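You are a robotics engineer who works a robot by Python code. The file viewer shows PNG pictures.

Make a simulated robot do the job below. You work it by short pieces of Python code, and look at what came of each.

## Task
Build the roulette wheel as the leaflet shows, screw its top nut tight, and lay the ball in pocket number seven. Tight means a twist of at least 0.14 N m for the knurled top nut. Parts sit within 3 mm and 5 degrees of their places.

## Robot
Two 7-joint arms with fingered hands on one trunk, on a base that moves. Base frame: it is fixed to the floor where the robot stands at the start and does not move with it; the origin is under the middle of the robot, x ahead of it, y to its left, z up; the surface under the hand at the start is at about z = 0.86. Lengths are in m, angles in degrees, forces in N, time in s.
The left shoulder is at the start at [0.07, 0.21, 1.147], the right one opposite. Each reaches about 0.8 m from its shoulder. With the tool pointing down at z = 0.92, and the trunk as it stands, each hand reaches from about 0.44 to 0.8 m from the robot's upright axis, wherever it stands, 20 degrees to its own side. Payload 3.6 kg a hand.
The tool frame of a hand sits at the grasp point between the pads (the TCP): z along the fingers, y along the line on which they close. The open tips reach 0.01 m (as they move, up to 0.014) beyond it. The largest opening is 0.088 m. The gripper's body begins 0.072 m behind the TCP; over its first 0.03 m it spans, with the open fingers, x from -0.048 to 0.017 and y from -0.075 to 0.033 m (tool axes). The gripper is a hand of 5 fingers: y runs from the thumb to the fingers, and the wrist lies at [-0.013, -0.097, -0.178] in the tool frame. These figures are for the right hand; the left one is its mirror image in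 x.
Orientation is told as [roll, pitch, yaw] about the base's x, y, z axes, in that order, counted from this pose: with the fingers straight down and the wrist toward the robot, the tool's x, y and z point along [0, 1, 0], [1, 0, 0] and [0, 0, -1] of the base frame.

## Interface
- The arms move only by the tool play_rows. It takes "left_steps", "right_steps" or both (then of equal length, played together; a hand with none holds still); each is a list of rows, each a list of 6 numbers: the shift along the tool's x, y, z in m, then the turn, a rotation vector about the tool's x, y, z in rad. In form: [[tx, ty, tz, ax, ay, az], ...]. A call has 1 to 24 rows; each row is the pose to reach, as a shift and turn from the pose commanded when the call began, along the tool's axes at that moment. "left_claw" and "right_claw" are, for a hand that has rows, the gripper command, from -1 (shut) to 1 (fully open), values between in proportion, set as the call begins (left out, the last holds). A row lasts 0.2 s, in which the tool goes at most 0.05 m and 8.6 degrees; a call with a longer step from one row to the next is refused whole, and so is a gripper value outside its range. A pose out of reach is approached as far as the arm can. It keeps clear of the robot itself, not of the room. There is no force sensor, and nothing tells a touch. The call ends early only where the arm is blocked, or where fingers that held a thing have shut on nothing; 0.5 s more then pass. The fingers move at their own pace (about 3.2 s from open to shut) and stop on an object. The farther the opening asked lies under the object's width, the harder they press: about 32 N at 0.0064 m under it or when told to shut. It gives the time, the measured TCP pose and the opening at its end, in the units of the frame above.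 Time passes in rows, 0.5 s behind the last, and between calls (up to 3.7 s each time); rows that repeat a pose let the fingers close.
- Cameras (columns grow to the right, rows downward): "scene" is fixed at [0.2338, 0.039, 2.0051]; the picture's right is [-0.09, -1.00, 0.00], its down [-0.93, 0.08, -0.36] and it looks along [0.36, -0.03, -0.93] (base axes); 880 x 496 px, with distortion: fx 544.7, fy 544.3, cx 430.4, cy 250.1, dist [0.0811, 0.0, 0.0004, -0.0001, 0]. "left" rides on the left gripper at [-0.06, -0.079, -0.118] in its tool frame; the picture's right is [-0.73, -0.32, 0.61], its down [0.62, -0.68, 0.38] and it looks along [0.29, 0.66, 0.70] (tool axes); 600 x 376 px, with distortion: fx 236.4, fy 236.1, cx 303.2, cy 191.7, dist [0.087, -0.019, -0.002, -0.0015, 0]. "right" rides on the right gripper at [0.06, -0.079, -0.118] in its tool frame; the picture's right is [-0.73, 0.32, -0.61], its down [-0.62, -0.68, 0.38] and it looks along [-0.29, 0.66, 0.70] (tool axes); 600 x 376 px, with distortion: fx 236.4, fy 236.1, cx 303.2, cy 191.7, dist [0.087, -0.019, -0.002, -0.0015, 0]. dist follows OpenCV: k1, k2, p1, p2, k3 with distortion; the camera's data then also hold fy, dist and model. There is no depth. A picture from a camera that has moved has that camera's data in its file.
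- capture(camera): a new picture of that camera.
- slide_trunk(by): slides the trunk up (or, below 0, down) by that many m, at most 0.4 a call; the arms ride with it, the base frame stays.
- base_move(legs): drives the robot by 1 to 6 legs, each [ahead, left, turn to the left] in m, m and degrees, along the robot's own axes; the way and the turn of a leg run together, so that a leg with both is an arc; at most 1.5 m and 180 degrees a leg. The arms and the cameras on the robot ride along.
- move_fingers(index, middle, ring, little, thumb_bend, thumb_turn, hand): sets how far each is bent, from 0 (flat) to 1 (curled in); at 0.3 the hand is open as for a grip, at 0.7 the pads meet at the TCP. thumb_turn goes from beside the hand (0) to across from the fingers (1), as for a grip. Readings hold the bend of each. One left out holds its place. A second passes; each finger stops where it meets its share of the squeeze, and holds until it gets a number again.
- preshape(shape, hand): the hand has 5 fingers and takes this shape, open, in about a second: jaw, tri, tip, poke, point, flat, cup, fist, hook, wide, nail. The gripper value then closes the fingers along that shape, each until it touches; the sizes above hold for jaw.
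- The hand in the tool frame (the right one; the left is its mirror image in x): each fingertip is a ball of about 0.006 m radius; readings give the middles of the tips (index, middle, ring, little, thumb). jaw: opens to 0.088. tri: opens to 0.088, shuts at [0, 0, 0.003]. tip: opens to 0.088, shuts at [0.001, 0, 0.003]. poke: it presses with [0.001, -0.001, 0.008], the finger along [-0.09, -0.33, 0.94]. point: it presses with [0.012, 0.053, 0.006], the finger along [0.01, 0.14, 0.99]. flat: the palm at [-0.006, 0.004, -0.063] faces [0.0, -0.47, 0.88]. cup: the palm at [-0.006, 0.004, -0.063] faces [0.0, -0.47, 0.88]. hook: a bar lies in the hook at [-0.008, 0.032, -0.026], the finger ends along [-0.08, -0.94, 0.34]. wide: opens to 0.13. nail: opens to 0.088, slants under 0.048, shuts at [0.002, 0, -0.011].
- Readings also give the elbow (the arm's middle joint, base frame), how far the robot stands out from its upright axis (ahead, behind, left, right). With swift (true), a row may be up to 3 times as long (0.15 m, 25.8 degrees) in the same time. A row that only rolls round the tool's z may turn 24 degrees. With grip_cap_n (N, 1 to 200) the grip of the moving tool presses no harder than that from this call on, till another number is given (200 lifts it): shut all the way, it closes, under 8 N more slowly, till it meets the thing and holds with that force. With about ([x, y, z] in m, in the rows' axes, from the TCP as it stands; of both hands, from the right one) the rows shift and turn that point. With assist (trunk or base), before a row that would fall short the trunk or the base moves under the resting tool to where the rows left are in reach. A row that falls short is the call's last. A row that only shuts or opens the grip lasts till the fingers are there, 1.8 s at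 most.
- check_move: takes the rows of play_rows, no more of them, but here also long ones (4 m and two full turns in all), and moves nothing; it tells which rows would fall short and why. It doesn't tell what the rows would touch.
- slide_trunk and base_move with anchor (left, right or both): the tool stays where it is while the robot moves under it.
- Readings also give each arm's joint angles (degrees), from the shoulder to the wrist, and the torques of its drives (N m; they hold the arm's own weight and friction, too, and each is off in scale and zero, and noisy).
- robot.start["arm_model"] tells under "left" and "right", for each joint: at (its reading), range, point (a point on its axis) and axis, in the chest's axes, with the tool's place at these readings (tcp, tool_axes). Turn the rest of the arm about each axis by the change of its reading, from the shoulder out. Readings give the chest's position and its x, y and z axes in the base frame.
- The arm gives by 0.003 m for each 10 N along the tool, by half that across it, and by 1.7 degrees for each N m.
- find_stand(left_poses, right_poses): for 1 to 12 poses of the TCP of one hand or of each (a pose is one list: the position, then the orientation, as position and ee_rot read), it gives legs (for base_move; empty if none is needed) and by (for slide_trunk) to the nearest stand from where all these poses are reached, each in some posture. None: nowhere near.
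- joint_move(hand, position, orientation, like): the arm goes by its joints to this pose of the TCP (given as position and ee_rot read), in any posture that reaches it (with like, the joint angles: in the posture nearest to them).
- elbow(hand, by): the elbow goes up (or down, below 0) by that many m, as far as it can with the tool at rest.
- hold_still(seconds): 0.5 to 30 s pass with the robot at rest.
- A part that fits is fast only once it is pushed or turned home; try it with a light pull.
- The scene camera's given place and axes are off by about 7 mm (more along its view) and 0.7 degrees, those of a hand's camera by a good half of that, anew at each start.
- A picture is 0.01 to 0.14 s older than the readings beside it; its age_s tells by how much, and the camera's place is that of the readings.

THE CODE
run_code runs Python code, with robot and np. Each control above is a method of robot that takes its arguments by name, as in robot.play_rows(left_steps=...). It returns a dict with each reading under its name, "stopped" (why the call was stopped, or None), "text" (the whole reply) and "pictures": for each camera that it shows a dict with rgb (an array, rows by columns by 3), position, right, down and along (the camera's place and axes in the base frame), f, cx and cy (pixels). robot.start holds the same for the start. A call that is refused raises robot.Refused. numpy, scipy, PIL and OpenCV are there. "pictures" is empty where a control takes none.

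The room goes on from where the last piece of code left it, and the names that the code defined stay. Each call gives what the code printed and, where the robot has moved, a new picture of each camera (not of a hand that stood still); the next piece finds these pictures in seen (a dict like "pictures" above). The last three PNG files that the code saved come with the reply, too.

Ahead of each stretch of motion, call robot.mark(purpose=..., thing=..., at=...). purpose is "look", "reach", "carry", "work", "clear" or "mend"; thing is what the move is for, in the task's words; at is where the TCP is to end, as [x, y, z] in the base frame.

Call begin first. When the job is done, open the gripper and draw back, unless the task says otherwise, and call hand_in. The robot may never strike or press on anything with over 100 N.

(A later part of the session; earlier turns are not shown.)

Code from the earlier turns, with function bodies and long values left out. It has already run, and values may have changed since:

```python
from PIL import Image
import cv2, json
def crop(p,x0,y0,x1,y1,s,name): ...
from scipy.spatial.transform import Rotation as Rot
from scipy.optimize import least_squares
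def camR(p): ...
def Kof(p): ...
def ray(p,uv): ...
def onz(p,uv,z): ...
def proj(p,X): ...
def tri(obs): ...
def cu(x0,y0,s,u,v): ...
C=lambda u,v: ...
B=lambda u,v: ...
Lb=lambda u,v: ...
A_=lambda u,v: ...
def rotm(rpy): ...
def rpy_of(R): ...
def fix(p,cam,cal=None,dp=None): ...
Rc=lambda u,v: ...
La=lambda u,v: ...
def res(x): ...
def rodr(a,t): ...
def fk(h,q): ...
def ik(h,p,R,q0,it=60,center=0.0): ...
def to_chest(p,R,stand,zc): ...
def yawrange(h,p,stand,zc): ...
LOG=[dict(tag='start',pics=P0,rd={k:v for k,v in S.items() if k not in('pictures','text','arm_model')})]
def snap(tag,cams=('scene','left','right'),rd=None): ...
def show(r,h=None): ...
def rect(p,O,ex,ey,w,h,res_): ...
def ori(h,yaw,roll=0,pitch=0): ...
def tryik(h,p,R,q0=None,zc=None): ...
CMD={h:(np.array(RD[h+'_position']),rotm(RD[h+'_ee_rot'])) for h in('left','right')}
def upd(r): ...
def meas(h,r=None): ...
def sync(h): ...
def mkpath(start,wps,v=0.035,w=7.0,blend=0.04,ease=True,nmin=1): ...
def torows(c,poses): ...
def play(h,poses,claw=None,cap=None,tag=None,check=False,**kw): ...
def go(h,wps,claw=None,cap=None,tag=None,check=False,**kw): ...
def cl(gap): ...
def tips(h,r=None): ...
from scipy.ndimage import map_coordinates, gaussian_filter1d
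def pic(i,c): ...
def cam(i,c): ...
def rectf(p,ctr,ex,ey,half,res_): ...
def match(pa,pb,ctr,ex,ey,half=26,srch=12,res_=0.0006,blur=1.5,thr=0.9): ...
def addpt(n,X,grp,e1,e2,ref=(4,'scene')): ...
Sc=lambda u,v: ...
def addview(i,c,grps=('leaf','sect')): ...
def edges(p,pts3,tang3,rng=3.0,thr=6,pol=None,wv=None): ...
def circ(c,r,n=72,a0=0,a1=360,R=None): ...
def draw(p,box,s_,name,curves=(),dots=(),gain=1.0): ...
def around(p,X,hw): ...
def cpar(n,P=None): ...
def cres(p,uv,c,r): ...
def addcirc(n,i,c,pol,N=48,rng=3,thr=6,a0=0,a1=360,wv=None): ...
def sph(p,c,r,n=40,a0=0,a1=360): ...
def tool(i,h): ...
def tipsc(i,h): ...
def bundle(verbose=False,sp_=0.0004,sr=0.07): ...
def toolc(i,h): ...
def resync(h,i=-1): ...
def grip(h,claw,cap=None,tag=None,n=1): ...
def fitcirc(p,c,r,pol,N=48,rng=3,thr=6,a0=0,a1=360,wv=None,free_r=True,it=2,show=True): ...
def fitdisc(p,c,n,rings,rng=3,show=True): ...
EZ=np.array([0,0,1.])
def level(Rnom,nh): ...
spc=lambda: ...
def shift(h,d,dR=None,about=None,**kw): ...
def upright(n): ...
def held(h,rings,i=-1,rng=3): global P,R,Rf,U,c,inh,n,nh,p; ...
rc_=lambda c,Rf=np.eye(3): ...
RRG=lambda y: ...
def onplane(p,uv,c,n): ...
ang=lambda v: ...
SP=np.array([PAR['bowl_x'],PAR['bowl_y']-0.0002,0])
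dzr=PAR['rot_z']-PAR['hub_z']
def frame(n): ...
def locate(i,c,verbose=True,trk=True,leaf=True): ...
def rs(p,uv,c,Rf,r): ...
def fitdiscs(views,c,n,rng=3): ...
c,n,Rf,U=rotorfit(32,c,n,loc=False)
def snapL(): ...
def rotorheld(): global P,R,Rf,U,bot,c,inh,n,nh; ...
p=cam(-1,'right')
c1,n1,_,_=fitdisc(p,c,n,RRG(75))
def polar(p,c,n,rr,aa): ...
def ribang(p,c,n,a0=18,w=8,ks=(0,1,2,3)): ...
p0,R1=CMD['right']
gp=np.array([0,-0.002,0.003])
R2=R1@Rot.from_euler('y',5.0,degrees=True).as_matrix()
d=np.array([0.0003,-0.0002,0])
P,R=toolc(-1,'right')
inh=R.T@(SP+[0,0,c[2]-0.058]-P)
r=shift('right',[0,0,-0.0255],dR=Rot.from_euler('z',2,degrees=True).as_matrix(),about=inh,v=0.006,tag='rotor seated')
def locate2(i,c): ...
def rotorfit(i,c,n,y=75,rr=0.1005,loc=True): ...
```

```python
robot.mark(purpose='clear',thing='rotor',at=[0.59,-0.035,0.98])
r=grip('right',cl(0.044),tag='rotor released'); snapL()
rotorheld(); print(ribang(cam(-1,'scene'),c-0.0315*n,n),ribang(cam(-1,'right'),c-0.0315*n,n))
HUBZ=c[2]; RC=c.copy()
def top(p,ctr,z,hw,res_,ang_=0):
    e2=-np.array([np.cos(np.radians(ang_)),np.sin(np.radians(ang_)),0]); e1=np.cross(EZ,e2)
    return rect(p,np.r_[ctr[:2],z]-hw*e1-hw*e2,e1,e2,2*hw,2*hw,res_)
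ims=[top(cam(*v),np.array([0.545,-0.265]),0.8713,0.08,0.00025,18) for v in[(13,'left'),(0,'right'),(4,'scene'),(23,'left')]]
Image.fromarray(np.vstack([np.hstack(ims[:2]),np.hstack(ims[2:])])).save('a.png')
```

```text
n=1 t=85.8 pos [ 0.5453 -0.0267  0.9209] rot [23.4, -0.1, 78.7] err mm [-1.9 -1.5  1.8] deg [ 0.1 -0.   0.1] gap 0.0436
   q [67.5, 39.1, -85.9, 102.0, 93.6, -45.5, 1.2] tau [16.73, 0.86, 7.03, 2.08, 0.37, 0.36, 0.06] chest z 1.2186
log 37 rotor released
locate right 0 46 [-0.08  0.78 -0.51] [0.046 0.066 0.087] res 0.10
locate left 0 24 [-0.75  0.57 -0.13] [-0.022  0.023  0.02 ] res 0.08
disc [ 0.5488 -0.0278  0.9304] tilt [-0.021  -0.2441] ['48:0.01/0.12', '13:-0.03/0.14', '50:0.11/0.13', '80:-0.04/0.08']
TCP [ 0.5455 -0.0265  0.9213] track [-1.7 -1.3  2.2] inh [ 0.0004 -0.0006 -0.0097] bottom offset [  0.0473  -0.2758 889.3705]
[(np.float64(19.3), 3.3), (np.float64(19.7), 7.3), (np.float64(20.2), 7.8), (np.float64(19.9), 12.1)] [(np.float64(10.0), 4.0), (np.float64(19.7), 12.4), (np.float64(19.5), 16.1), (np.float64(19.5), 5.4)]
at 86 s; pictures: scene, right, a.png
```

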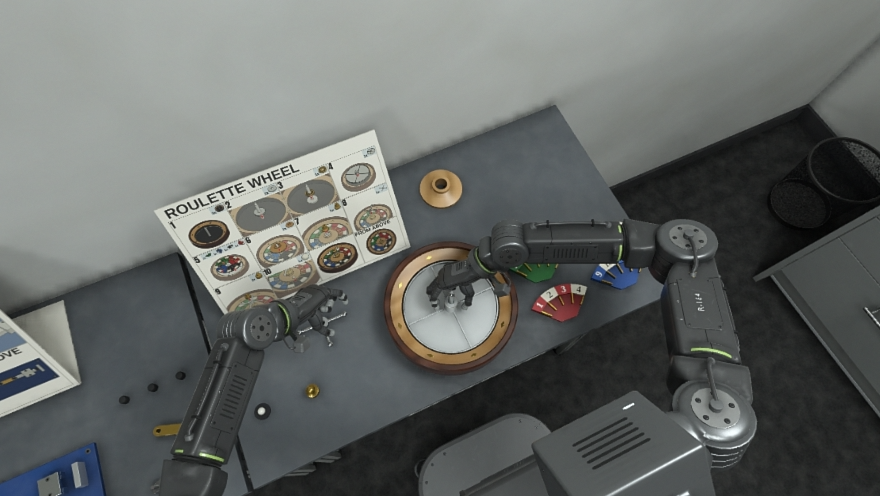

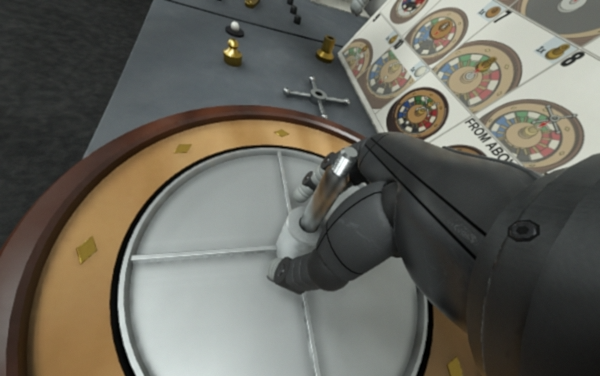

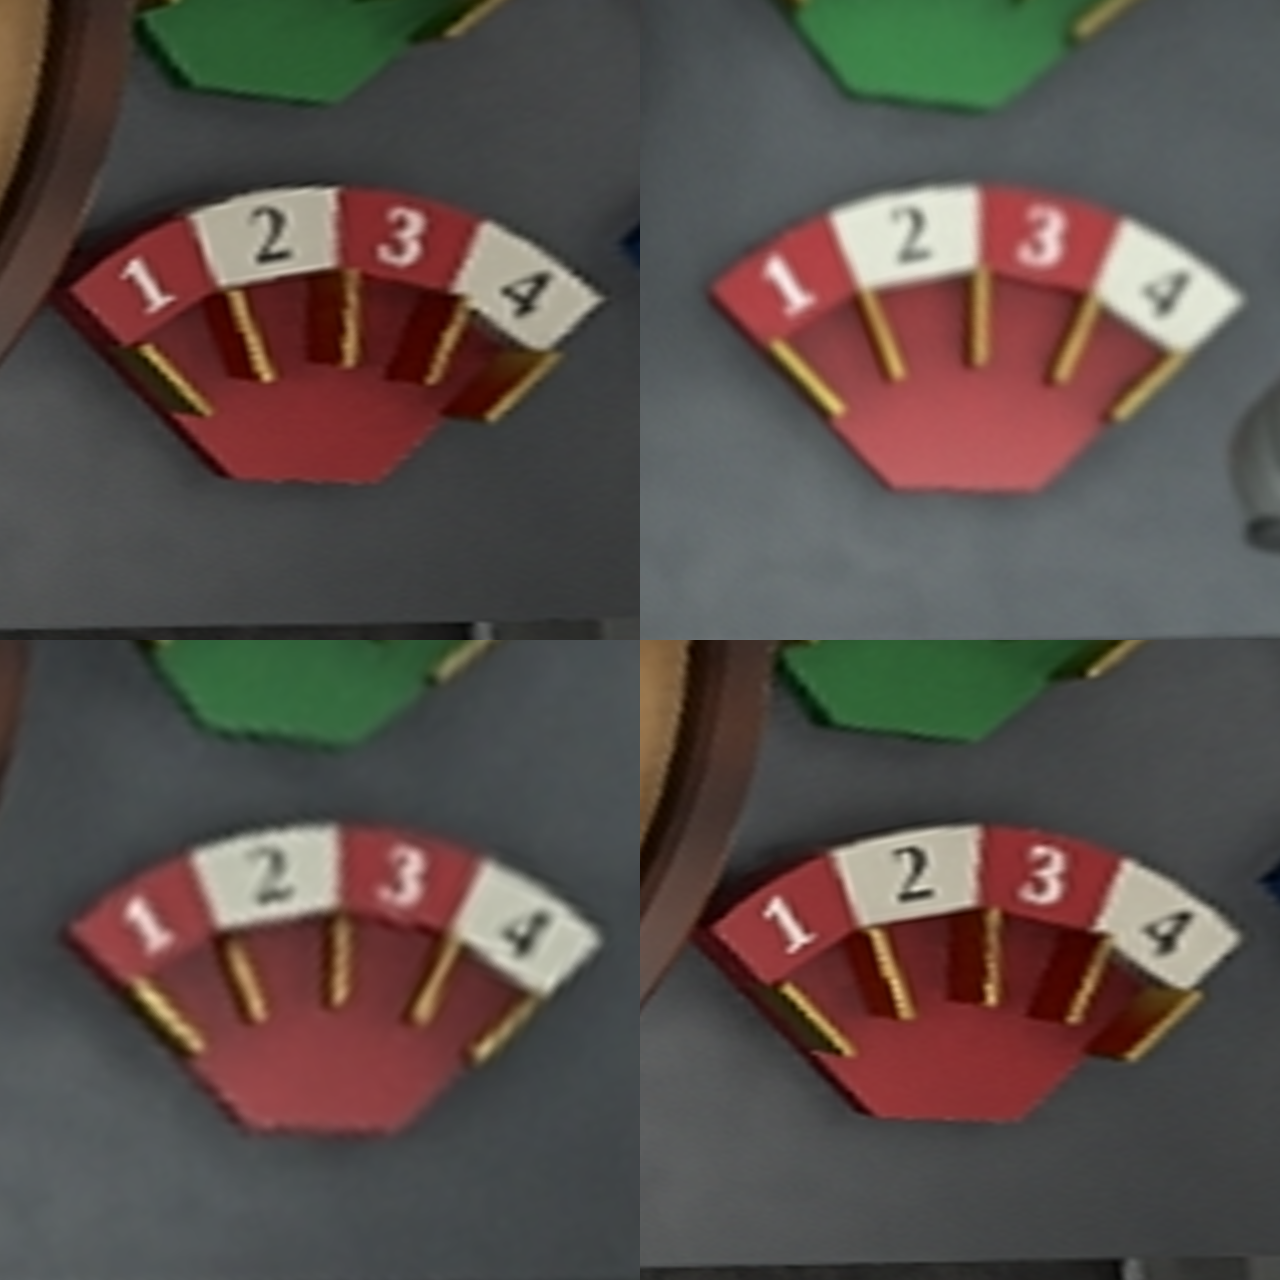

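```python
SG=dict(Ro=0.0965,Ri=0.076,g=0.002,xi=0.0215,zp=-0.0065,zf=0.003,rf=0.052,a=22.5)
def secedges(G=None):
    """samples: points, tangents (so that pol=-1 means brighter inside), kind"""
    G=G or SG; Pq=[];Tq=[];Kq=[]
    def line(a,b,k,N,m=0.12):
        a=np.array(a,float);b=np.array(b,float)
        for t in np.linspace(m,1-m,N): Pq.append(a+(b-a)*t);Tq.append((b-a)/np.linalg.norm(b-a));Kq.append(k)
    def arc(r,a0,a1,k,N,m=0.15):
        for t in np.linspace(m,1-m,N):
            a=np.radians(a0+(a1-a0)*t); Pq.append(np.array([r*np.cos(a),r*np.sin(a),0]));Tq.append(np.sign(a1-a0)*np.array([-np.sin(a),np.cos(a),0]));Kq.append(k)
    pol_=lambda r,a,z=0:[r*np.cos(np.radians(a)),r*np.sin(np.radians(a)),z]
    def sd(r,s_,z=0): return pol_(r,s_*(45-np.degrees(np.arcsin(G['g']/r))),z)
    Ro,Ri,a=G['Ro'],G['Ri'],G['a']
    arc(Ro,0,a,'w',9);line(pol_(Ro,a),pol_(Ri,a),'w',7);arc(Ri,a,0,'w',6,0.25);line(pol_(Ri,0),pol_(Ro,0),'w',7)
    arc(Ro,-43.8,-a,'w',9);line(pol_(Ro,-a),pol_(Ri,-a),'w',7);arc(Ri,-a,-43,'w',6,0.25);line(sd(Ri,-1),sd(Ro,-1),'w',7)
    yi=G['xi']-G['g']*1.414; zp=G['zp']
    line([G['xi'],yi,zp],[G['xi'],-yi,zp],'c',10)
    line(sd(0.05,1,zp),[G['xi'],yi,zp],'c',7); line([G['xi'],-yi,zp],sd(0.05,-1,zp),'c',7)
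    arc(Ro,a,43.8,'c',8);arc(Ro,-a,0,'c',8);line(sd(Ro,1),sd(Ri,1),'c',6)
    return np.array(Pq),np.array(Tq),np.array(Kq)
ZB=-0.0115
def secwire(o,Rm):
    Pq,_,_=secedges(); W=[Pq]
    for a in(-22.5,0,22.5): W.append(np.array([[r*np.cos(np.radians(a)),r*np.sin(np.radians(a)),SG['zf']] for r in np.linspace(SG['rf'],SG['Ri'],8)]))
    return np.concatenate(W)@Rm.T+o
WV=dict(red=(1,-.5,-.5),green=(-.7,1,-.3),blue=(-.7,-.3,1),black=(-.5,-.5,-.5))
def secsamples(p,o,Rm,G=None):
    Pq,Tq,Kq=secedges(G); cl_=Rm.T@(p['position']-o)
    out=np.cross(Tq,EZ); facing=((cl_-Pq)*out).sum(1)>0
    Pq=Pq.copy(); Pq[(Kq=='c')&facing,2]=(G or SG).get('zb',ZB)
    return Pq@Rm.T+o,Tq@Rm.T,Kq
def secobs(p,o,Rm,col,rng,mask=None):
    X,Tn,Kq=secsamples(p,o,Rm); UV=[];ID=[]
    for k,wv,thr in(('w',None,8),('c',WV[col],3)):
        j=np.where(Kq==k)[0]; uv,idx=edges(p,X[j],Tn[j],rng=rng,thr=thr,pol=-1,wv=wv); UV.append(uv);ID.append(j[idx])
    uv=np.concatenate(UV);idx=np.concatenate(ID)
    if mask is not None and len(uv):
        ok=~mask[np.round(uv[:,1]).astype(int),np.round(uv[:,0]).astype(int)]; uv=uv[ok];idx=idx[ok]
    return uv,idx
def secres(p,o,Rm,uv,idx,G=None):
    X,Tn,Kq=secsamples(p,o,Rm,G); X=X[idx];Tn=Tn[idx]; u0=proj(p,X); t=proj(p,X+1e-4*Tn)-u0; t/=np.linalg.norm(t,axis=1)[:,None]
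    return ((uv-u0)*np.c_[-t[:,1],t[:,0]]).sum(1)
Rz=lambda a:Rot.from_euler('z',a,degrees=True).as_matrix()
def fitsec(views,o,Rm,col,flat=False,rngs=(4,2,1.5),fixz=False,verbose=True):
    o=np.array(o,float); views=[v if isinstance(v,tuple) else (v,None) for v in views]
    for rg in rngs:
        ob=[secobs(p,o,Rm,col,rg if p['f']<300 else min(rg,2),m) for p,m in views]
        w=np.array([0.02,0.02,1e-6 if(fixz) else 0.02,1e-6 if flat else 0.3,1e-6 if flat else 0.3,0.3])
        def f(x,sep=False):
            R_=Rot.from_rotvec(x[3:]).as_matrix()@Rm; e=[secres(p,o+x[:3],R_,*b) for (p,m),b in zip(views,ob) if len(b[0])>1]
            return e if sep else np.concatenate(e+[x/w])
        so=least_squares(f,np.zeros(6),loss='soft_l1' if rg>2 else 'cauchy',f_scale=0.3,x_scale=[1e-3]*3+[1e-2]*3)
        e=f(so.x,True); o=o+so.x[:3]; Rm=Rot.from_rotvec(so.x[3:]).as_matrix()@Rm
    if verbose: print(col,'o',o,'yaw,pitch,roll',np.round(Rot.from_matrix(Rm).as_euler('ZYX',degrees=True),2),['%d:%.2f/%.2f'%(len(x),np.median(x),np.median(np.abs(x))) for x in e])
    return o,Rm,ob
q=cam(4,'scene'); SEC={}
for col,(l,r_) in dict(green=((92,440),(487,331)),red=((257,726),(648,571)),black=((553,312),(904,119)),blue=((671,513),(1046,343))).items():
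    a,b=onz(q,[Sc(*l),Sc(*r_)],0.8713); t=(a-b)/np.linalg.norm(a-b); ax=np.cross(t,EZ); o=(a+b)/2-ax*0.0697
    o,Rm,_=fitsec([q],o,Rz(ang(ax)),col,flat=True,fixz=True); SEC[col]=(o,Rm)
VS=dict(red=[(4,'scene'),(0,'right'),(13,'left'),(23,'left')],green=[(4,'scene'),(0,'right'),(1,'right'),(2,'right')],blue=[(4,'scene'),(13,'left'),(23,'left')],black=[(4,'scene'),(13,'left'),(23,'left')])
locate(23,'left')
SG['zb']=ZB
for it in range(2):
    ob={}
    for col in SEC: o,Rm,ob[col]=fitsec([cam(*v) for v in VS[col]],*SEC[col],col,flat=True,rngs=(2,1.5)); SEC[col]=(o,Rm)
    ks=['Ro','Ri','g','xi','zp','zb']; CV={v:cam(*v) for col in VS for v in VS[col]}
    def f(x):
        G_=dict(SG); G_.update(zip(ks,x[:6])); e=[]
        for j,col in enumerate(('red','green','blue')):
            y=x[6+4*j:10+4*j]
            for v,b in zip(VS[col],ob[col]): e.append(secres(CV[v],SEC[col][0]+y[:3],Rz(y[3]*1000)@SEC[col][1],*b,G=G_))
        return np.concatenate(e)
    so=least_squares(f,np.r_[[SG[k] for k in ks],np.zeros(12)],loss='cauchy',f_scale=0.3,x_scale=1e-3); SG.update(zip(ks,so.x[:6])); print({k:round(float(v),4) for k,v in SG.items()})
for col in SEC: o,Rm,ob[col]=fitsec([cam(*v) for v in VS[col]],*SEC[col],col,flat=True,rngs=(2,1.5)); SEC[col]=(o,Rm)
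draw(cam(13,'left'),(345,65,515,210),7,'a.png',[secwire(*SEC[k]) for k in SEC])
draw(cam(1,'right'),(95,270,215,376),8,'b.png',[secwire(*SEC[k]) for k in SEC])
```

```text
green o [ 0.5761 -0.2437  0.8713] yaw,pitch,roll [10.84  0.    0.  ] ['103:-0.02/0.12']
red o [ 0.4859 -0.2868  0.8713] yaw,pitch,roll [16.81  0.    0.  ] ['104:-0.01/0.13']
black o [ 0.6251 -0.4088  0.8713] yaw,pitch,roll [23.33 -0.    0.  ] ['98:0.12/0.16']
blue o [ 0.5472 -0.4299  0.8713] yaw,pitch,roll [19.13  0.    0.  ] ['102:-0.02/0.13']
locate left 90 0 [-0.1  -0.08  0.12] [-0.012  0.01  -0.006] res 0.07
green o [ 0.5762 -0.2441  0.8707] yaw,pitch,roll [10.92  0.    0.  ] ['101:-0.02/0.11', '99:0.12/0.25', '101:0.01/0.12', '104:0.04/0.11']
red o [ 0.486  -0.287   0.8707] yaw,pitch,roll [16.77  0.    0.  ] ['104:-0.00/0.14', '99:0.10/0.13', '92:0.02/0.15', '91:-0.01/0.11']
black o [ 0.6257 -0.4096  0.8709] yaw,pitch,roll [23.79 -0.    0.  ] ['96:0.10/0.18', '99:-0.02/0.16', '101:0.04/0.16']
blue o [ 0.5474 -0.4305  0.8708] yaw,pitch,roll [19.3  0.   0. ] ['102:-0.02/0.15', '100:0.07/0.17', '103:-0.03/0.22']
{'Ro': 0.0963, 'Ri': 0.0746, 'g': 0.0021, 'xi': 0.0213, 'zp': -0.006, 'zf': 0.003, 'rf': 0.052, 'a': 22.5, 'zb': -0.0097}
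green o [ 0.5763 -0.2441  0.8712] yaw,pitch,roll [10.9  0.  -0. ] ['103:-0.03/0.11', '99:0.10/0.24', '104:0.01/0.10', '104:0.03/0.11']
red o [ 0.4862 -0.287   0.8706] yaw,pitch,roll [16.77  0.    0.  ] ['104:0.00/0.10', '104:0.12/0.13', '95:0.02/0.13', '95:-0.07/0.12']
black o [ 0.6257 -0.409   0.8709] yaw,pitch,roll [23.58 -0.    0.  ] ['93:0.15/0.20', '99:0.09/0.18', '101:0.07/0.17']
blue o [ 0.5476 -0.4301  0.8706] yaw,pitch,roll [19.03  0.    0.  ] ['104:0.02/0.11', '104:0.11/0.21', '104:-0.01/0.16']
{'Ro': 0.0964, 'Ri': 0.0747, 'g': 0.0021, 'xi': 0.0214, 'zp': -0.006, 'zf': 0.003, 'rf': 0.052, 'a': 22.5, 'zb': -0.0087}
green o [ 0.5763 -0.2441  0.8711] yaw,pitch,roll [10.89  0.   -0.  ] ['103:-0.02/0.09', '99:0.10/0.17', '104:0.01/0.10', '104:0.03/0.10']
red o [ 0.4861 -0.287   0.8706] yaw,pitch,roll [16.75  0.    0.  ] ['104:0.02/0.09', '104:0.13/0.14', '95:0.00/0.13', '95:-0.08/0.12']
black o [ 0.6257 -0.4089  0.8709] yaw,pitch,roll [23.52 -0.   -0.  ] ['93:0.16/0.20', '99:0.10/0.20', '101:0.07/0.16']
blue o [ 0.5475 -0.43    0.8706] yaw,pitch,roll [18.97  0.   -0.  ] ['104:0.02/0.11', '103:0.14/0.21', '103:-0.00/0.18']
at 86 s; pictures: a.png, b.png
```

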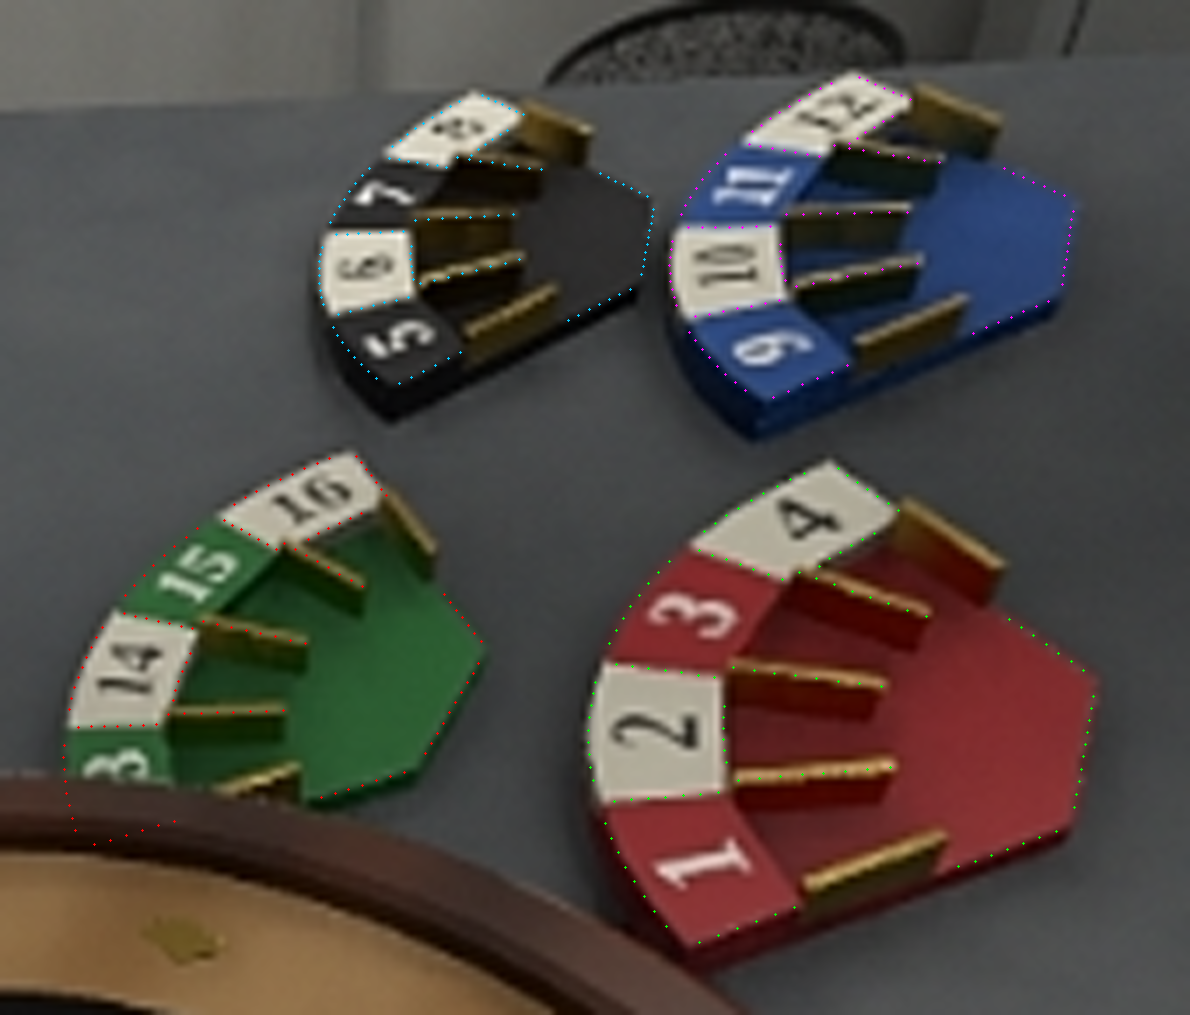

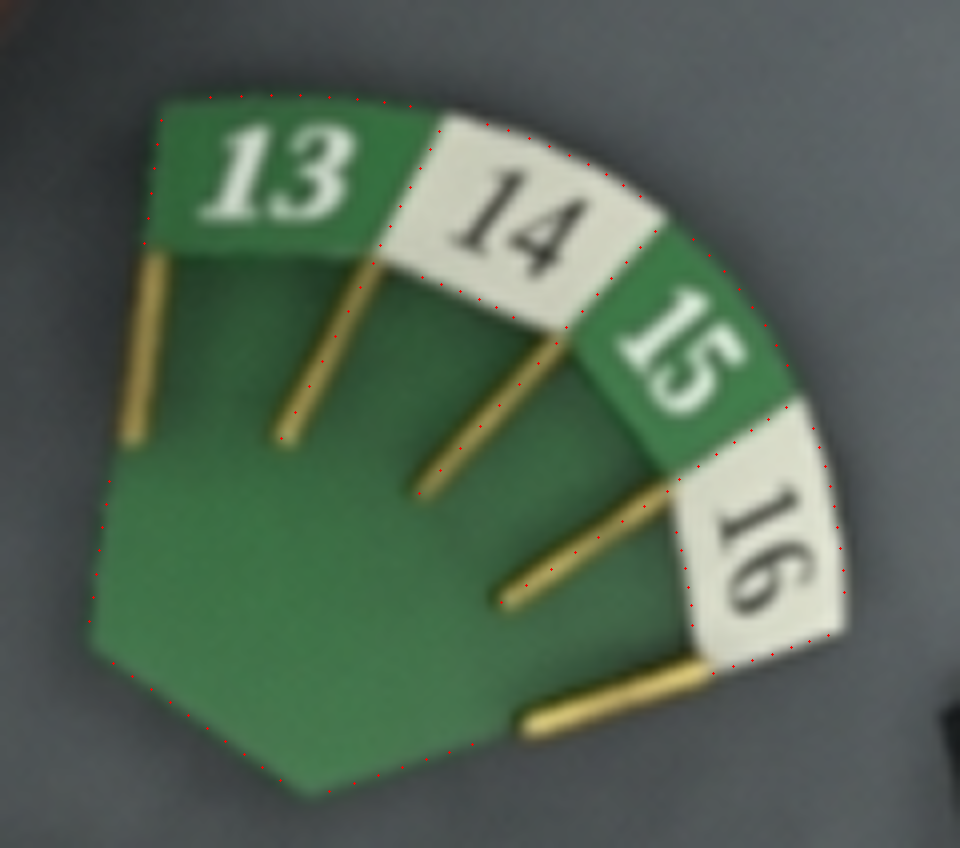

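```python
SG['zb']=-0.0095; SG['zf']=0.0037
RIB=19.8
TGT=dict(red=-45,black=-135,blue=135,green=45)
for col in('red','black','blue','green'):
    o,Rm=SEC[col]; y0=ang(Rm[:,0]); y1=RIB+TGT[col]
    for sg in(90,-90):
        a=o+Rm@[0.061,0,0.004]; b=SP+Rz(y1)@[0.061,0,0.909]
        yy=(y1+sg+180-60)%360-180+60
        print(col,sg,'pick',round(y0+sg),tryik('right',a,ori('right',y0+sg)),tryik('right',a+[0,0,0.1],ori('right',y0+sg)),'\n      place',round(yy),tryik('right',b+[0,0,0.06],ori('right',yy)),tryik('right',b,ori('right',yy)))
```

```text
red 90 pick 107 ([61, 76, -90, 116, 106, -46, -64], 0.0) ([71, 82, -83, 124, 111, -57, -56], 0.0) 
      place 65 ([68, 42, -77, 114, 58, -61, 28], 0.0) ([60, 41, -79, 110, 51, -55, 26], 0.0)
red -90 pick -73 ([-17, -23, 2, 126, -58, -81, 71], 0.0907) ([128, 29, -147, 129, 96, -79, 172], 0.0187) 
      place -115 ([93, -23, 147, 41, -164, -81, 137], 0.1661) ([84, -23, 147, 33, -164, -81, 144], 0.1376)
black 90 pick 114 ([64, 68, -85, 72, 125, -73, -103], 0.0) ([82, 73, -92, 81, 127, -81, -93], 0.0) 
      place -25 ([120, 2, -131, 122, 82, -76, 158], 0.0) ([109, 1, -134, 118, 73, -78, 163], 0.0001)
black -90 pick -66 ([101, 55, -137, 105, 60, -81, 146], 0.0001) ([123, 55, -147, 110, 72, -81, 138], 0.0203) 
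      place 155 ([82, 36, -93, 100, 119, -73, -78], 0.0) ([76, 34, -95, 97, 114, -70, -82], 0.0)
blue 90 pick 109 ([59, 83, -87, 94, 126, -62, -98], 0.0) ([70, 90, -82, 101, 126, -74, -88], 0.0) 
      place -115 ([85, -23, 147, 34, -149, -81, 140], 0.258) ([71, -23, 147, 18, -155, -81, 151], 0.2245)
blue -90 pick -71 ([107, 62, -147, 119, 57, -81, 156], 0.0151) ([121, 64, -147, 118, 68, -81, 144], 0.0731) 
      place 65 ([69, 30, -83, 126, 45, -72, 51], 0.0) ([58, 30, -83, 121, 35, -69, 46], 0.0)
green 90 pick 101 ([64, 63, -86, 97, 110, -50, -63], 0.0) ([74, 68, -82, 104, 112, -60, -54], 0.0) 
      place 155 ([84, 12, -94, 66, 124, -79, -87], 0.0) ([77, 10, -93, 61, 119, -77, -91], 0.0)
green -90 pick -79 ([10, -23, 14, 99, -61, -81, 75], 0.105) ([122, 21, -146, 107, 102, -80, 164], 0.0) 
      place -25 ([113, -9, -128, 91, 89, -77, 140], 0.0) ([103, -10, -130, 87, 81, -78, 143], 0.0)
at 86 s; pictures: none, as the robot has not moved
```

```python
SGN=dict(red=90,black=90,blue=-90,green=90)
for zc in(1.27,1.31,1.35):
  print('zc',zc)
  for col in('red','black','blue','green'):
    o,Rm=SEC[col]; y0=ang(Rm[:,0]); y1=RIB+TGT[col]; sg=SGN[col]
    a=o+Rm@[0.061,0,0.004]; b=SP+Rz(y1)@[0.061,0,0.909]
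    q0=[95,50,-135,105,60,-75,150] if sg<0 else None
    print(col,sg,'pick',round(y0+sg),tryik('right',a,ori('right',y0+sg),q0,zc=zc),tryik('right',a+[0,0,0.07],ori('right',y0+sg),q0,zc=zc),'\n      place',round(y1+sg),tryik('right',b+[0,0,0.06],ori('right',y1+sg),zc=zc),tryik('right',b,ori('right',y1+sg),zc=zc))
print(tryik('right',(0.8457,-0.037,0.888),ori('right',0,20),zc=1.27),tryik('right',(0.8457,-0.037,0.888),ori('right',-10,20),zc=1.31))
# bowl rim height
q=cam(27,'left'); draw(q,(300,50,600,260),4,'a.png',[circ(SP+[0,0,0.924],0.139,200)[0],circ(SP+[0,0,0.924],0.128,200)[0]],gain=1.5)
```

```text
zc 1.27
red 90 pick 107 ([56, 72, -93, 110, 106, -40, -69], 0.0) ([63, 78, -89, 118, 107, -48, -62], 0.0) 
      place 65 ([61, 41, -78, 111, 52, -56, 26], 0.0) ([55, 39, -80, 105, 46, -50, 25], 0.0)
black 90 pick 114 ([58, 63, -84, 65, 126, -70, -108], 0.0) ([67, 69, -86, 75, 125, -74, -101], 0.0) 
      place -25 ([111, 1, -134, 119, 74, -78, 162], 0.0) ([99, 0, -136, 113, 66, -80, 164], 0.0001)
blue -90 pick -71 ([94, 59, -141, 114, 52, -81, 161], 0.0001) ([109, 63, -147, 119, 59, -81, 154], 0.0255) 
      place 65 ([59, 30, -83, 122, 36, -70, 47], 0.0) ([50, 29, -83, 116, 28, -64, 43], 0.0)
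green 90 pick 101 ([58, 59, -87, 91, 111, -46, -69], 0.0) ([65, 64, -85, 99, 110, -52, -61], 0.0) 
      place 155 ([78, 10, -93, 62, 120, -77, -91], 0.0) ([71, 7, -94, 54, 116, -76, -97], 0.0)
zc 1.31
red 90 pick 107 ([52, 68, -94, 104, 108, -37, -74], 0.0) ([59, 75, -91, 114, 106, -43, -66], 0.0) 
      place 65 ([57, 40, -79, 107, 48, -52, 25], 0.0) ([51, 37, -81, 100, 43, -46, 24], 0.0)
black 90 pick 114 ([54, 58, -83, 57, 127, -69, -113], 0.0) ([62, 66, -85, 70, 126, -72, -105], 0.0) 
      place -25 ([103, 1, -135, 115, 69, -79, 164], 0.0001) ([92, 0, -137, 108, 61, -80, 164], 0.0001)
blue -90 pick -71 ([79, 59, -130, 108, 47, -81, 160], 0.0001) ([103, 60, -147, 118, 56, -81, 160], 0.0028) 
      place 65 ([53, 29, -83, 118, 31, -66, 44], 0.0) ([45, 28, -83, 111, 24, -59, 41], 0.0)
green 90 pick 101 ([54, 56, -87, 85, 112, -43, -74], 0.0) ([61, 62, -86, 95, 110, -48, -65], 0.0) 
      place 155 ([73, 8, -94, 57, 117, -76, -95], 0.0) ([67, 4, -93, 46, 115, -75, -102], 0.0)
zc 1.35
red 90 pick 107 ([48, 63, -94, 97, 111, -34, -81], 0.0) ([55, 71, -93, 108, 106, -39, -70], 0.0) 
      place 65 ([53, 38, -80, 102, 45, -48, 24], 0.0) ([48, 35, -82, 93, 41, -41, 22], 0.0)
black 90 pick 114 ([50, 51, -81, 46, 128, -69, -119], 0.0) ([57, 62, -84, 63, 126, -70, -110], 0.0) 
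      place -25 ([96, 0, -137, 110, 64, -79, 164], 0.0001) ([-10, -22, -22, 101, -56, -80, 60], 0.0)
blue -90 pick -71 ([69, 57, -123, 101, 44, -79, 159], 0.0001) ([90, 59, -138, 113, 51, -81, 160], 0.0001) 
      place 65 ([47, 29, -83, 113, 26, -62, 42], 0.0) ([40, 27, -83, 104, 21, -54, 40], 0.0)
green 90 pick 101 ([50, 51, -87, 77, 115, -42, -81], 0.0) ([57, 58, -87, 89, 111, -45, -70], 0.0) 
      place 155 ([69, 6, -94, 50, 116, -75, -99], 0.0) ([63, -2, -93, 32, 114, -76, -110], 0.0001)
([58, 11, -59, 39, 34, -41, 58], 0.0) ([57, 2, -55, 24, 21, -36, 70], 0.0)
at 86 s; pictures: a.png
```

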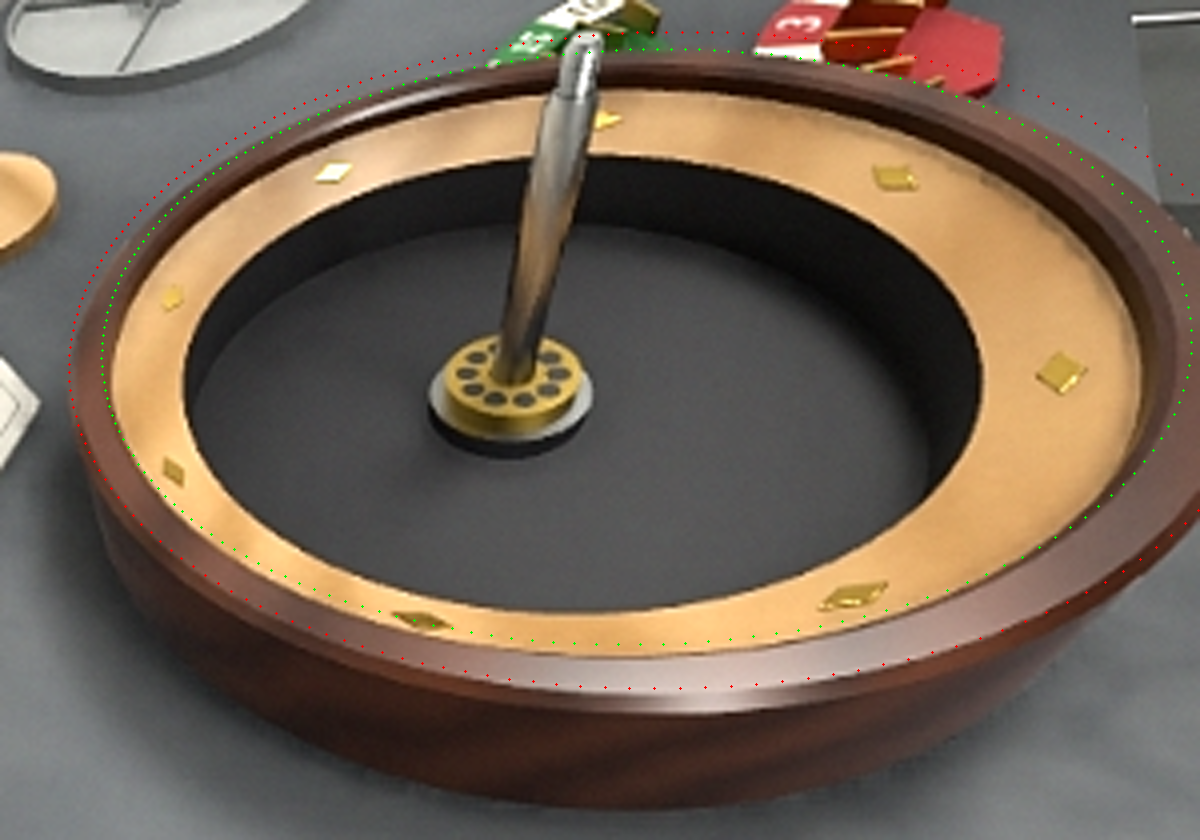

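```python
robot.mark(purpose='clear',thing='rotor',at=[0.5455,-0.0265,1.021])
r=upd(robot.slide_trunk(by=0.10)); show(r); ZC=r['chest position'][2]
snap('trunk up',rd=r); resync('right'); resync('left')
col='red'; o,Rm=SEC[col]; GP=np.array([0.0612,0,0.0005]); tipm=np.array([0.0002,-0.0005,0.003])
Rg=ori('right',ang(Rm[:,0])+SGN[col]); G=o+Rm@GP-Rg@tipm
robot.mark(purpose='reach',thing='red pocket sector 1-4',at=G.tolist())
p0,R1=CMD['right']
wps=[(p0+[0.01,-0.07,0.0],ori('right',85,17)),(G+[0,0.01,0.075],Rg),(G+[0,0,0.022],Rg)]
r=go('right',wps,claw=cl(0.015),v=0.03,blend=0.05,tag='over red'); print(r['right_fingertips'])
i=len(LOG)-1; locate(i,'right')
P,R=toolc(i,'right'); p=cam(i,'right'); print(P,G)
draw(p,(190,150,420,376),5,'a.png',[secwire(o,Rm)],gain=1.2)
```

```text
stopped: None clock 87.7
left [0.5217, 0.1942, 1.0992] [-25.0, -0.2, -25.0] gap 0.0536 q [83.3, 64.7, -92.5, 98.8, 120.0, -50.7, -16.0] tau [9.99, 1.5, 6.39, 0.58, 0.27, 0.24, -0.03]
right [0.5448, -0.0274, 1.0201] [23.4, -0.1, 78.7] gap 0.0436 q [67.8, 39.2, -86.4, 102.2, 93.7, -45.2, 1.2] tau [17.2, 1.09, 7.2, 2.4, 0.3, 0.29, 0.07]
log 38 trunk up
n=12 t=91.2 pos [ 0.5451 -0.2683  0.8971] rot [0.2, -0.4, 106.7] err mm [0.3 0.5 1. ] deg [ 0.3  0.3 -0.1] gap 0.0131
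   q [48.2, 69.5, -86.5, 106.4, 105.2, -39.9, -71.8] tau [10.7, 4.24, 5.83, 2.05, 0.59, 0.05, 0.04] chest z 1.3171
log 39 over red
[[0.007, 0.0131, 0.0031], [-0.0072, 0.0126, 0.0044], [-0.0203, -0.006, -0.0469], [-0.03, -0.0059, -0.0518], [-0.0008, -0.015, 0.0035]]
locate right 69 31 [-1.19 -0.4  -0.98] [-0.101  0.058  0.045] res 0.11
[ 0.5441 -0.2691  0.8979] [ 0.5448 -0.2688  0.8741]
at 91 s; pictures: scene, right, left, a.png
```

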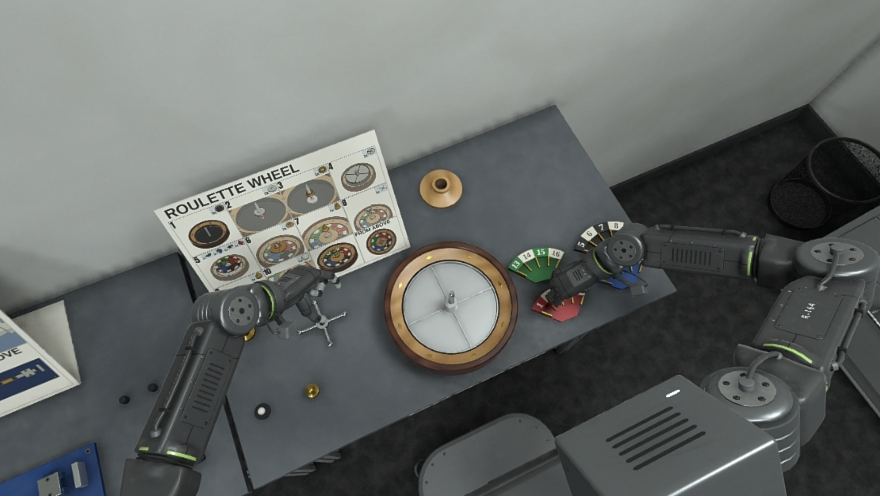

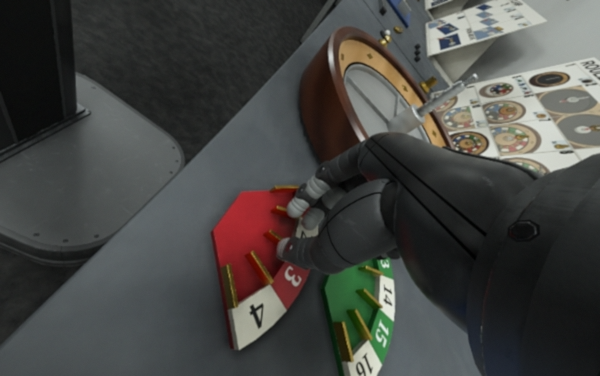

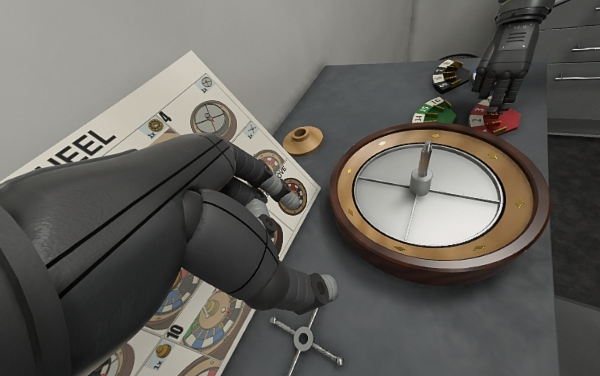

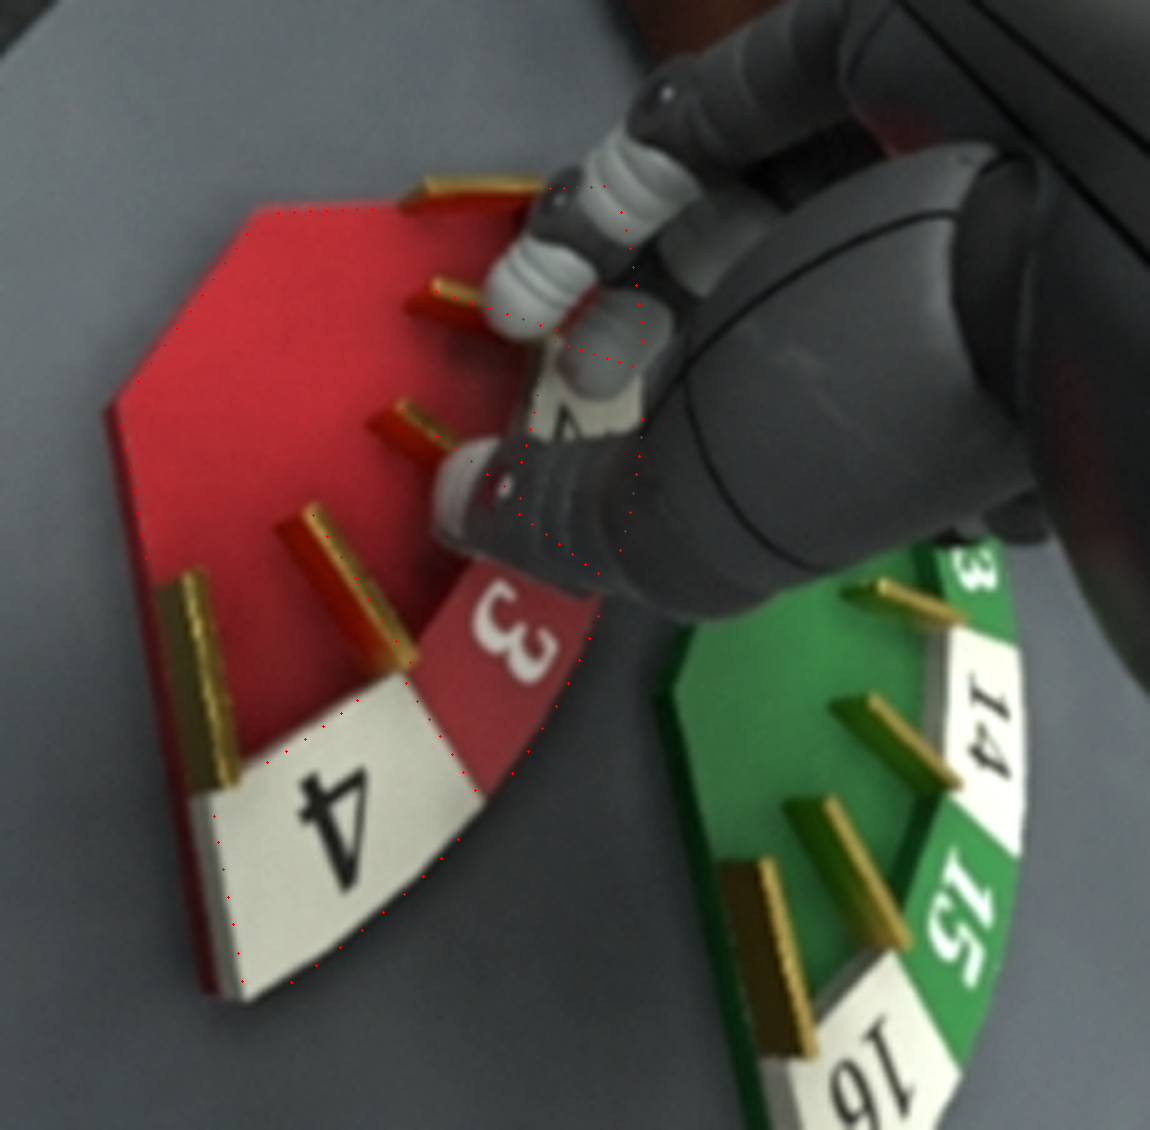

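```python
MASKR=np.zeros((376,600),np.uint8)
cv2.fillPoly(MASKR,[np.array([(284,205),(298,180),(318,160),(365,132),(390,126),(600,145),(600,376),(435,376),(395,264),(330,278),(305,273),(274,262),(273,236),(284,225)])],1); MASKR=MASKR>0
MASKL=np.zeros((376,600),np.uint8)
cv2.fillPoly(MASKL,[np.array([(0,175),(200,126),(240,140),(303,195),(300,212),(342,280),(338,302),(300,318),(200,300),(150,376),(0,376)])],1); MASKL=MASKL>0
SG.update(Ri=0.076,zb=-0.0108,rf=0.0515)
def secedges(G=None):
    G=G or SG; Pq=[];Tq=[];Kq=[]
    def line(a,b,k,N,m=0.12):
        a=np.array(a,float);b=np.array(b,float)
        for t in np.linspace(m,1-m,N): Pq.append(a+(b-a)*t);Tq.append((b-a)/np.linalg.norm(b-a));Kq.append(k)
    def arc(r,a0,a1,k,N,m=0.15):
        for t in np.linspace(m,1-m,N):
            a=np.radians(a0+(a1-a0)*t); Pq.append(np.array([r*np.cos(a),r*np.sin(a),0]));Tq.append(np.sign(a1-a0)*np.array([-np.sin(a),np.cos(a),0]));Kq.append(k)
    pol_=lambda r,a,z=0:[r*np.cos(np.radians(a)),r*np.sin(np.radians(a)),z]
    def sd(r,s_,z=0): return pol_(r,s_*(45-np.degrees(np.arcsin(G['g']/r))),z)
    Ro,Ri,a=G['Ro'],G['Ri'],G['a']
    arc(Ro,0,a,'w',9);line(pol_(Ro,a),pol_(Ri,a),'b',7);line(pol_(Ri,a),pol_(Ri,0),'w',6,0.25);line(pol_(Ri,0),pol_(Ro,0),'b',7)
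    arc(Ro,-43.8,-a,'w',9);line(pol_(Ro,-a),pol_(Ri,-a),'b',9);line(pol_(Ri,-a),sd(Ri,-1),'w',6,0.25);line(sd(Ri,-1),sd(Ro,-1),'w',7)
    yi=G['xi']-G['g']*1.414; zp=G['zp']
    line([G['xi'],yi,zp],[G['xi'],-yi,zp],'c',10)
    line(sd(0.05,1,zp),[G['xi'],yi,zp],'c',8); line([G['xi'],-yi,zp],sd(0.05,-1,zp),'c',8)
    arc(Ro,a,43.8,'c',8);arc(Ro,-a,0,'c',8);line(sd(Ro,1),sd(Ri,1),'c',6)
    for b in(-a,0,a): line(pol_(G['rf'],b,G['zf']),pol_(Ri,b,G['zf']),'f',7)
    return np.array(Pq),np.array(Tq),np.array(Kq)
_SE={}
def secsamples(p,o,Rm,G=None):
    G=G or SG; key=tuple(G.values())
    if key not in _SE:
        if len(_SE)>50: _SE.clear()
        _SE[key]=secedges(G)
    Pq,Tq,Kq=_SE[key]; cl_=Rm.T@(p['position']-o)
    out=np.cross(Tq,EZ); facing=((cl_-Pq)*out).sum(1)>0
    Pq=Pq.copy(); Pq[(Kq=='c')&facing,2]=G['zb']; Kq=Kq.copy(); Kq[(Kq=='w')&facing]='x'; Kq[(Kq=='c')&facing]='d'
    return Pq@Rm.T+o,Tq@Rm.T,Kq
def ridges(p,X,Tn,rng):
    uv=proj(p,X); t=proj(p,X+1e-4*Tn)-uv; t/=np.linalg.norm(t,axis=1)[:,None]; nrm=np.c_[-t[:,1],t[:,0]]
    im=p['rgb'].astype(float); Y=np.minimum(im[...,0],im[...,1])-im[...,2]; ss=np.arange(-rng-2,rng+2.01,0.125)
    Q=uv[:,None,:]+ss[None,:,None]*nrm[:,None,:]; V=gaussian_filter1d(map_coordinates(Y,[Q[...,1],Q[...,0]],order=1,mode='constant'),5,axis=1)
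    out=[];idx=[]
    for i in range(len(X)):
        v=V[i,16:-16]; j=v.argmax()
        if v[j]>18 and 0<j<len(v)-1: out.append(uv[i]+nrm[i]*ss[j+16]);idx.append(i)
    return np.array(out).reshape(-1,2),np.array(idx,int)
USE='wbcdf'
def secobs(p,o,Rm,col,rng,mask=None):
    X,Tn,Kq=secsamples(p,o,Rm); UV=[];ID=[]
    for k,wv,thr in(('w',None,8),('b',None,8),('c',WV[col],3),('d',WV[col],3),('f',0,0)):
        j=np.where(Kq==k)[0]
        if k not in USE or len(j)<2: continue
        uv,idx=ridges(p,X[j],Tn[j],rng) if k=='f' else edges(p,X[j],Tn[j],rng=rng,thr=thr,pol=-1,wv=wv); UV.append(uv);ID.append(j[idx])
    uv=np.concatenate(UV);idx=np.concatenate(ID)
    if mask is not None and len(uv):
        ok=~mask[np.clip(np.round(uv[:,1]).astype(int),0,375),np.clip(np.round(uv[:,0]).astype(int),0,599)]; uv=uv[ok];idx=idx[ok]
    return uv,idx
def secwire(o,Rm): return secedges()[0]@Rm.T+o
USE='wbcf'
VS['red'].append((39,'right')); VS['green'].append((39,'right'))
mv=lambda v:(cam(*v),MASKR if v==(39,'right') else None)
for it in range(2):
    ob={}
    for col in SEC: o,Rm,ob[col]=fitsec([mv(v) for v in VS[col]],*SEC[col],col,flat=True,rngs=(2.5,1.5),verbose=it); SEC[col]=(o,Rm)
    ks=['Ro','Ri','g','xi','zp','zf']; CV={v:cam(*v) for col in VS for v in VS[col]}
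    def f(x):
        G_=dict(SG); G_.update(zip(ks,x[:6])); e=[]; CW=dict(CV); CW[(39,'right')]=fix(CV[(39,'right')],'x',{'x':np.r_[x[18:],0,0,0]})
        for j,col in enumerate(('red','green','blue')):
            y=x[6+4*j:10+4*j]
            for v,b in zip(VS[col],ob[col]): e.append(secres(CW[v],SEC[col][0]+y[:3],Rz(y[3]*1000)@SEC[col][1],*b,G=G_))
        return np.concatenate(e)
    so=least_squares(f,np.r_[[SG[k] for k in ks],np.zeros(15)],loss='cauchy',f_scale=0.3,x_scale=1e-3); SG.update(zip(ks,so.x[:6])); print({k:round(float(v),4) for k,v in SG.items()},so.x[18:])
col='red'
o1,Rm1,ob=fitsec([(p,MASKR)],*SEC[col],col,flat=True,fixz=True); o2,Rm2,ob=fitsec([(p,MASKR)],*SEC[col],col)
draw(p,(190,150,420,376),5,'a.png',[secwire(o1,Rm1)],[ob[0][0]],gain=1.2)
```

```text
{'Ro': 0.0963, 'Ri': 0.0762, 'g': 0.0018, 'xi': 0.0213, 'zp': -0.0065, 'zf': 0.0035, 'rf': 0.0515, 'a': 22.5, 'zb': -0.0108} [0.0007 0.0005 0.0004]
green o [ 0.5764 -0.2441  0.8705] yaw,pitch,roll [11.01  0.    0.  ] ['93:-0.00/0.06', '78:0.15/0.16', '103:0.02/0.09', '103:0.06/0.07', '63:0.03/0.14']
red o [ 0.4861 -0.2869  0.8708] yaw,pitch,roll [16.77  0.    0.  ] ['88:0.02/0.06', '93:0.08/0.09', '94:0.02/0.11', '93:0.01/0.14', '43:-0.06/0.80']
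black o [ 0.6261 -0.4096  0.871 ] yaw,pitch,roll [23.95 -0.   -0.  ] ['86:-0.00/0.13', '88:0.04/0.16', '91:0.03/0.13']
blue o [ 0.5476 -0.43    0.8708] yaw,pitch,roll [19.17  0.   -0.  ] ['64:0.00/0.07', '75:0.14/0.16', '82:-0.08/0.14']
{'Ro': 0.0962, 'Ri': 0.0762, 'g': 0.0018, 'xi': 0.0213, 'zp': -0.0065, 'zf': 0.0035, 'rf': 0.0515, 'a': 22.5, 'zb': -0.0108} [0.0007 0.0005 0.0004]
red o [ 0.4854 -0.2873  0.8708] yaw,pitch,roll [17.07  0.    0.  ] ['43:0.09/0.12']
red o [ 0.4851 -0.2874  0.8704] yaw,pitch,roll [16.95 -0.81  0.17] ['43:0.01/0.05']
at 91 s; pictures: a.png
```

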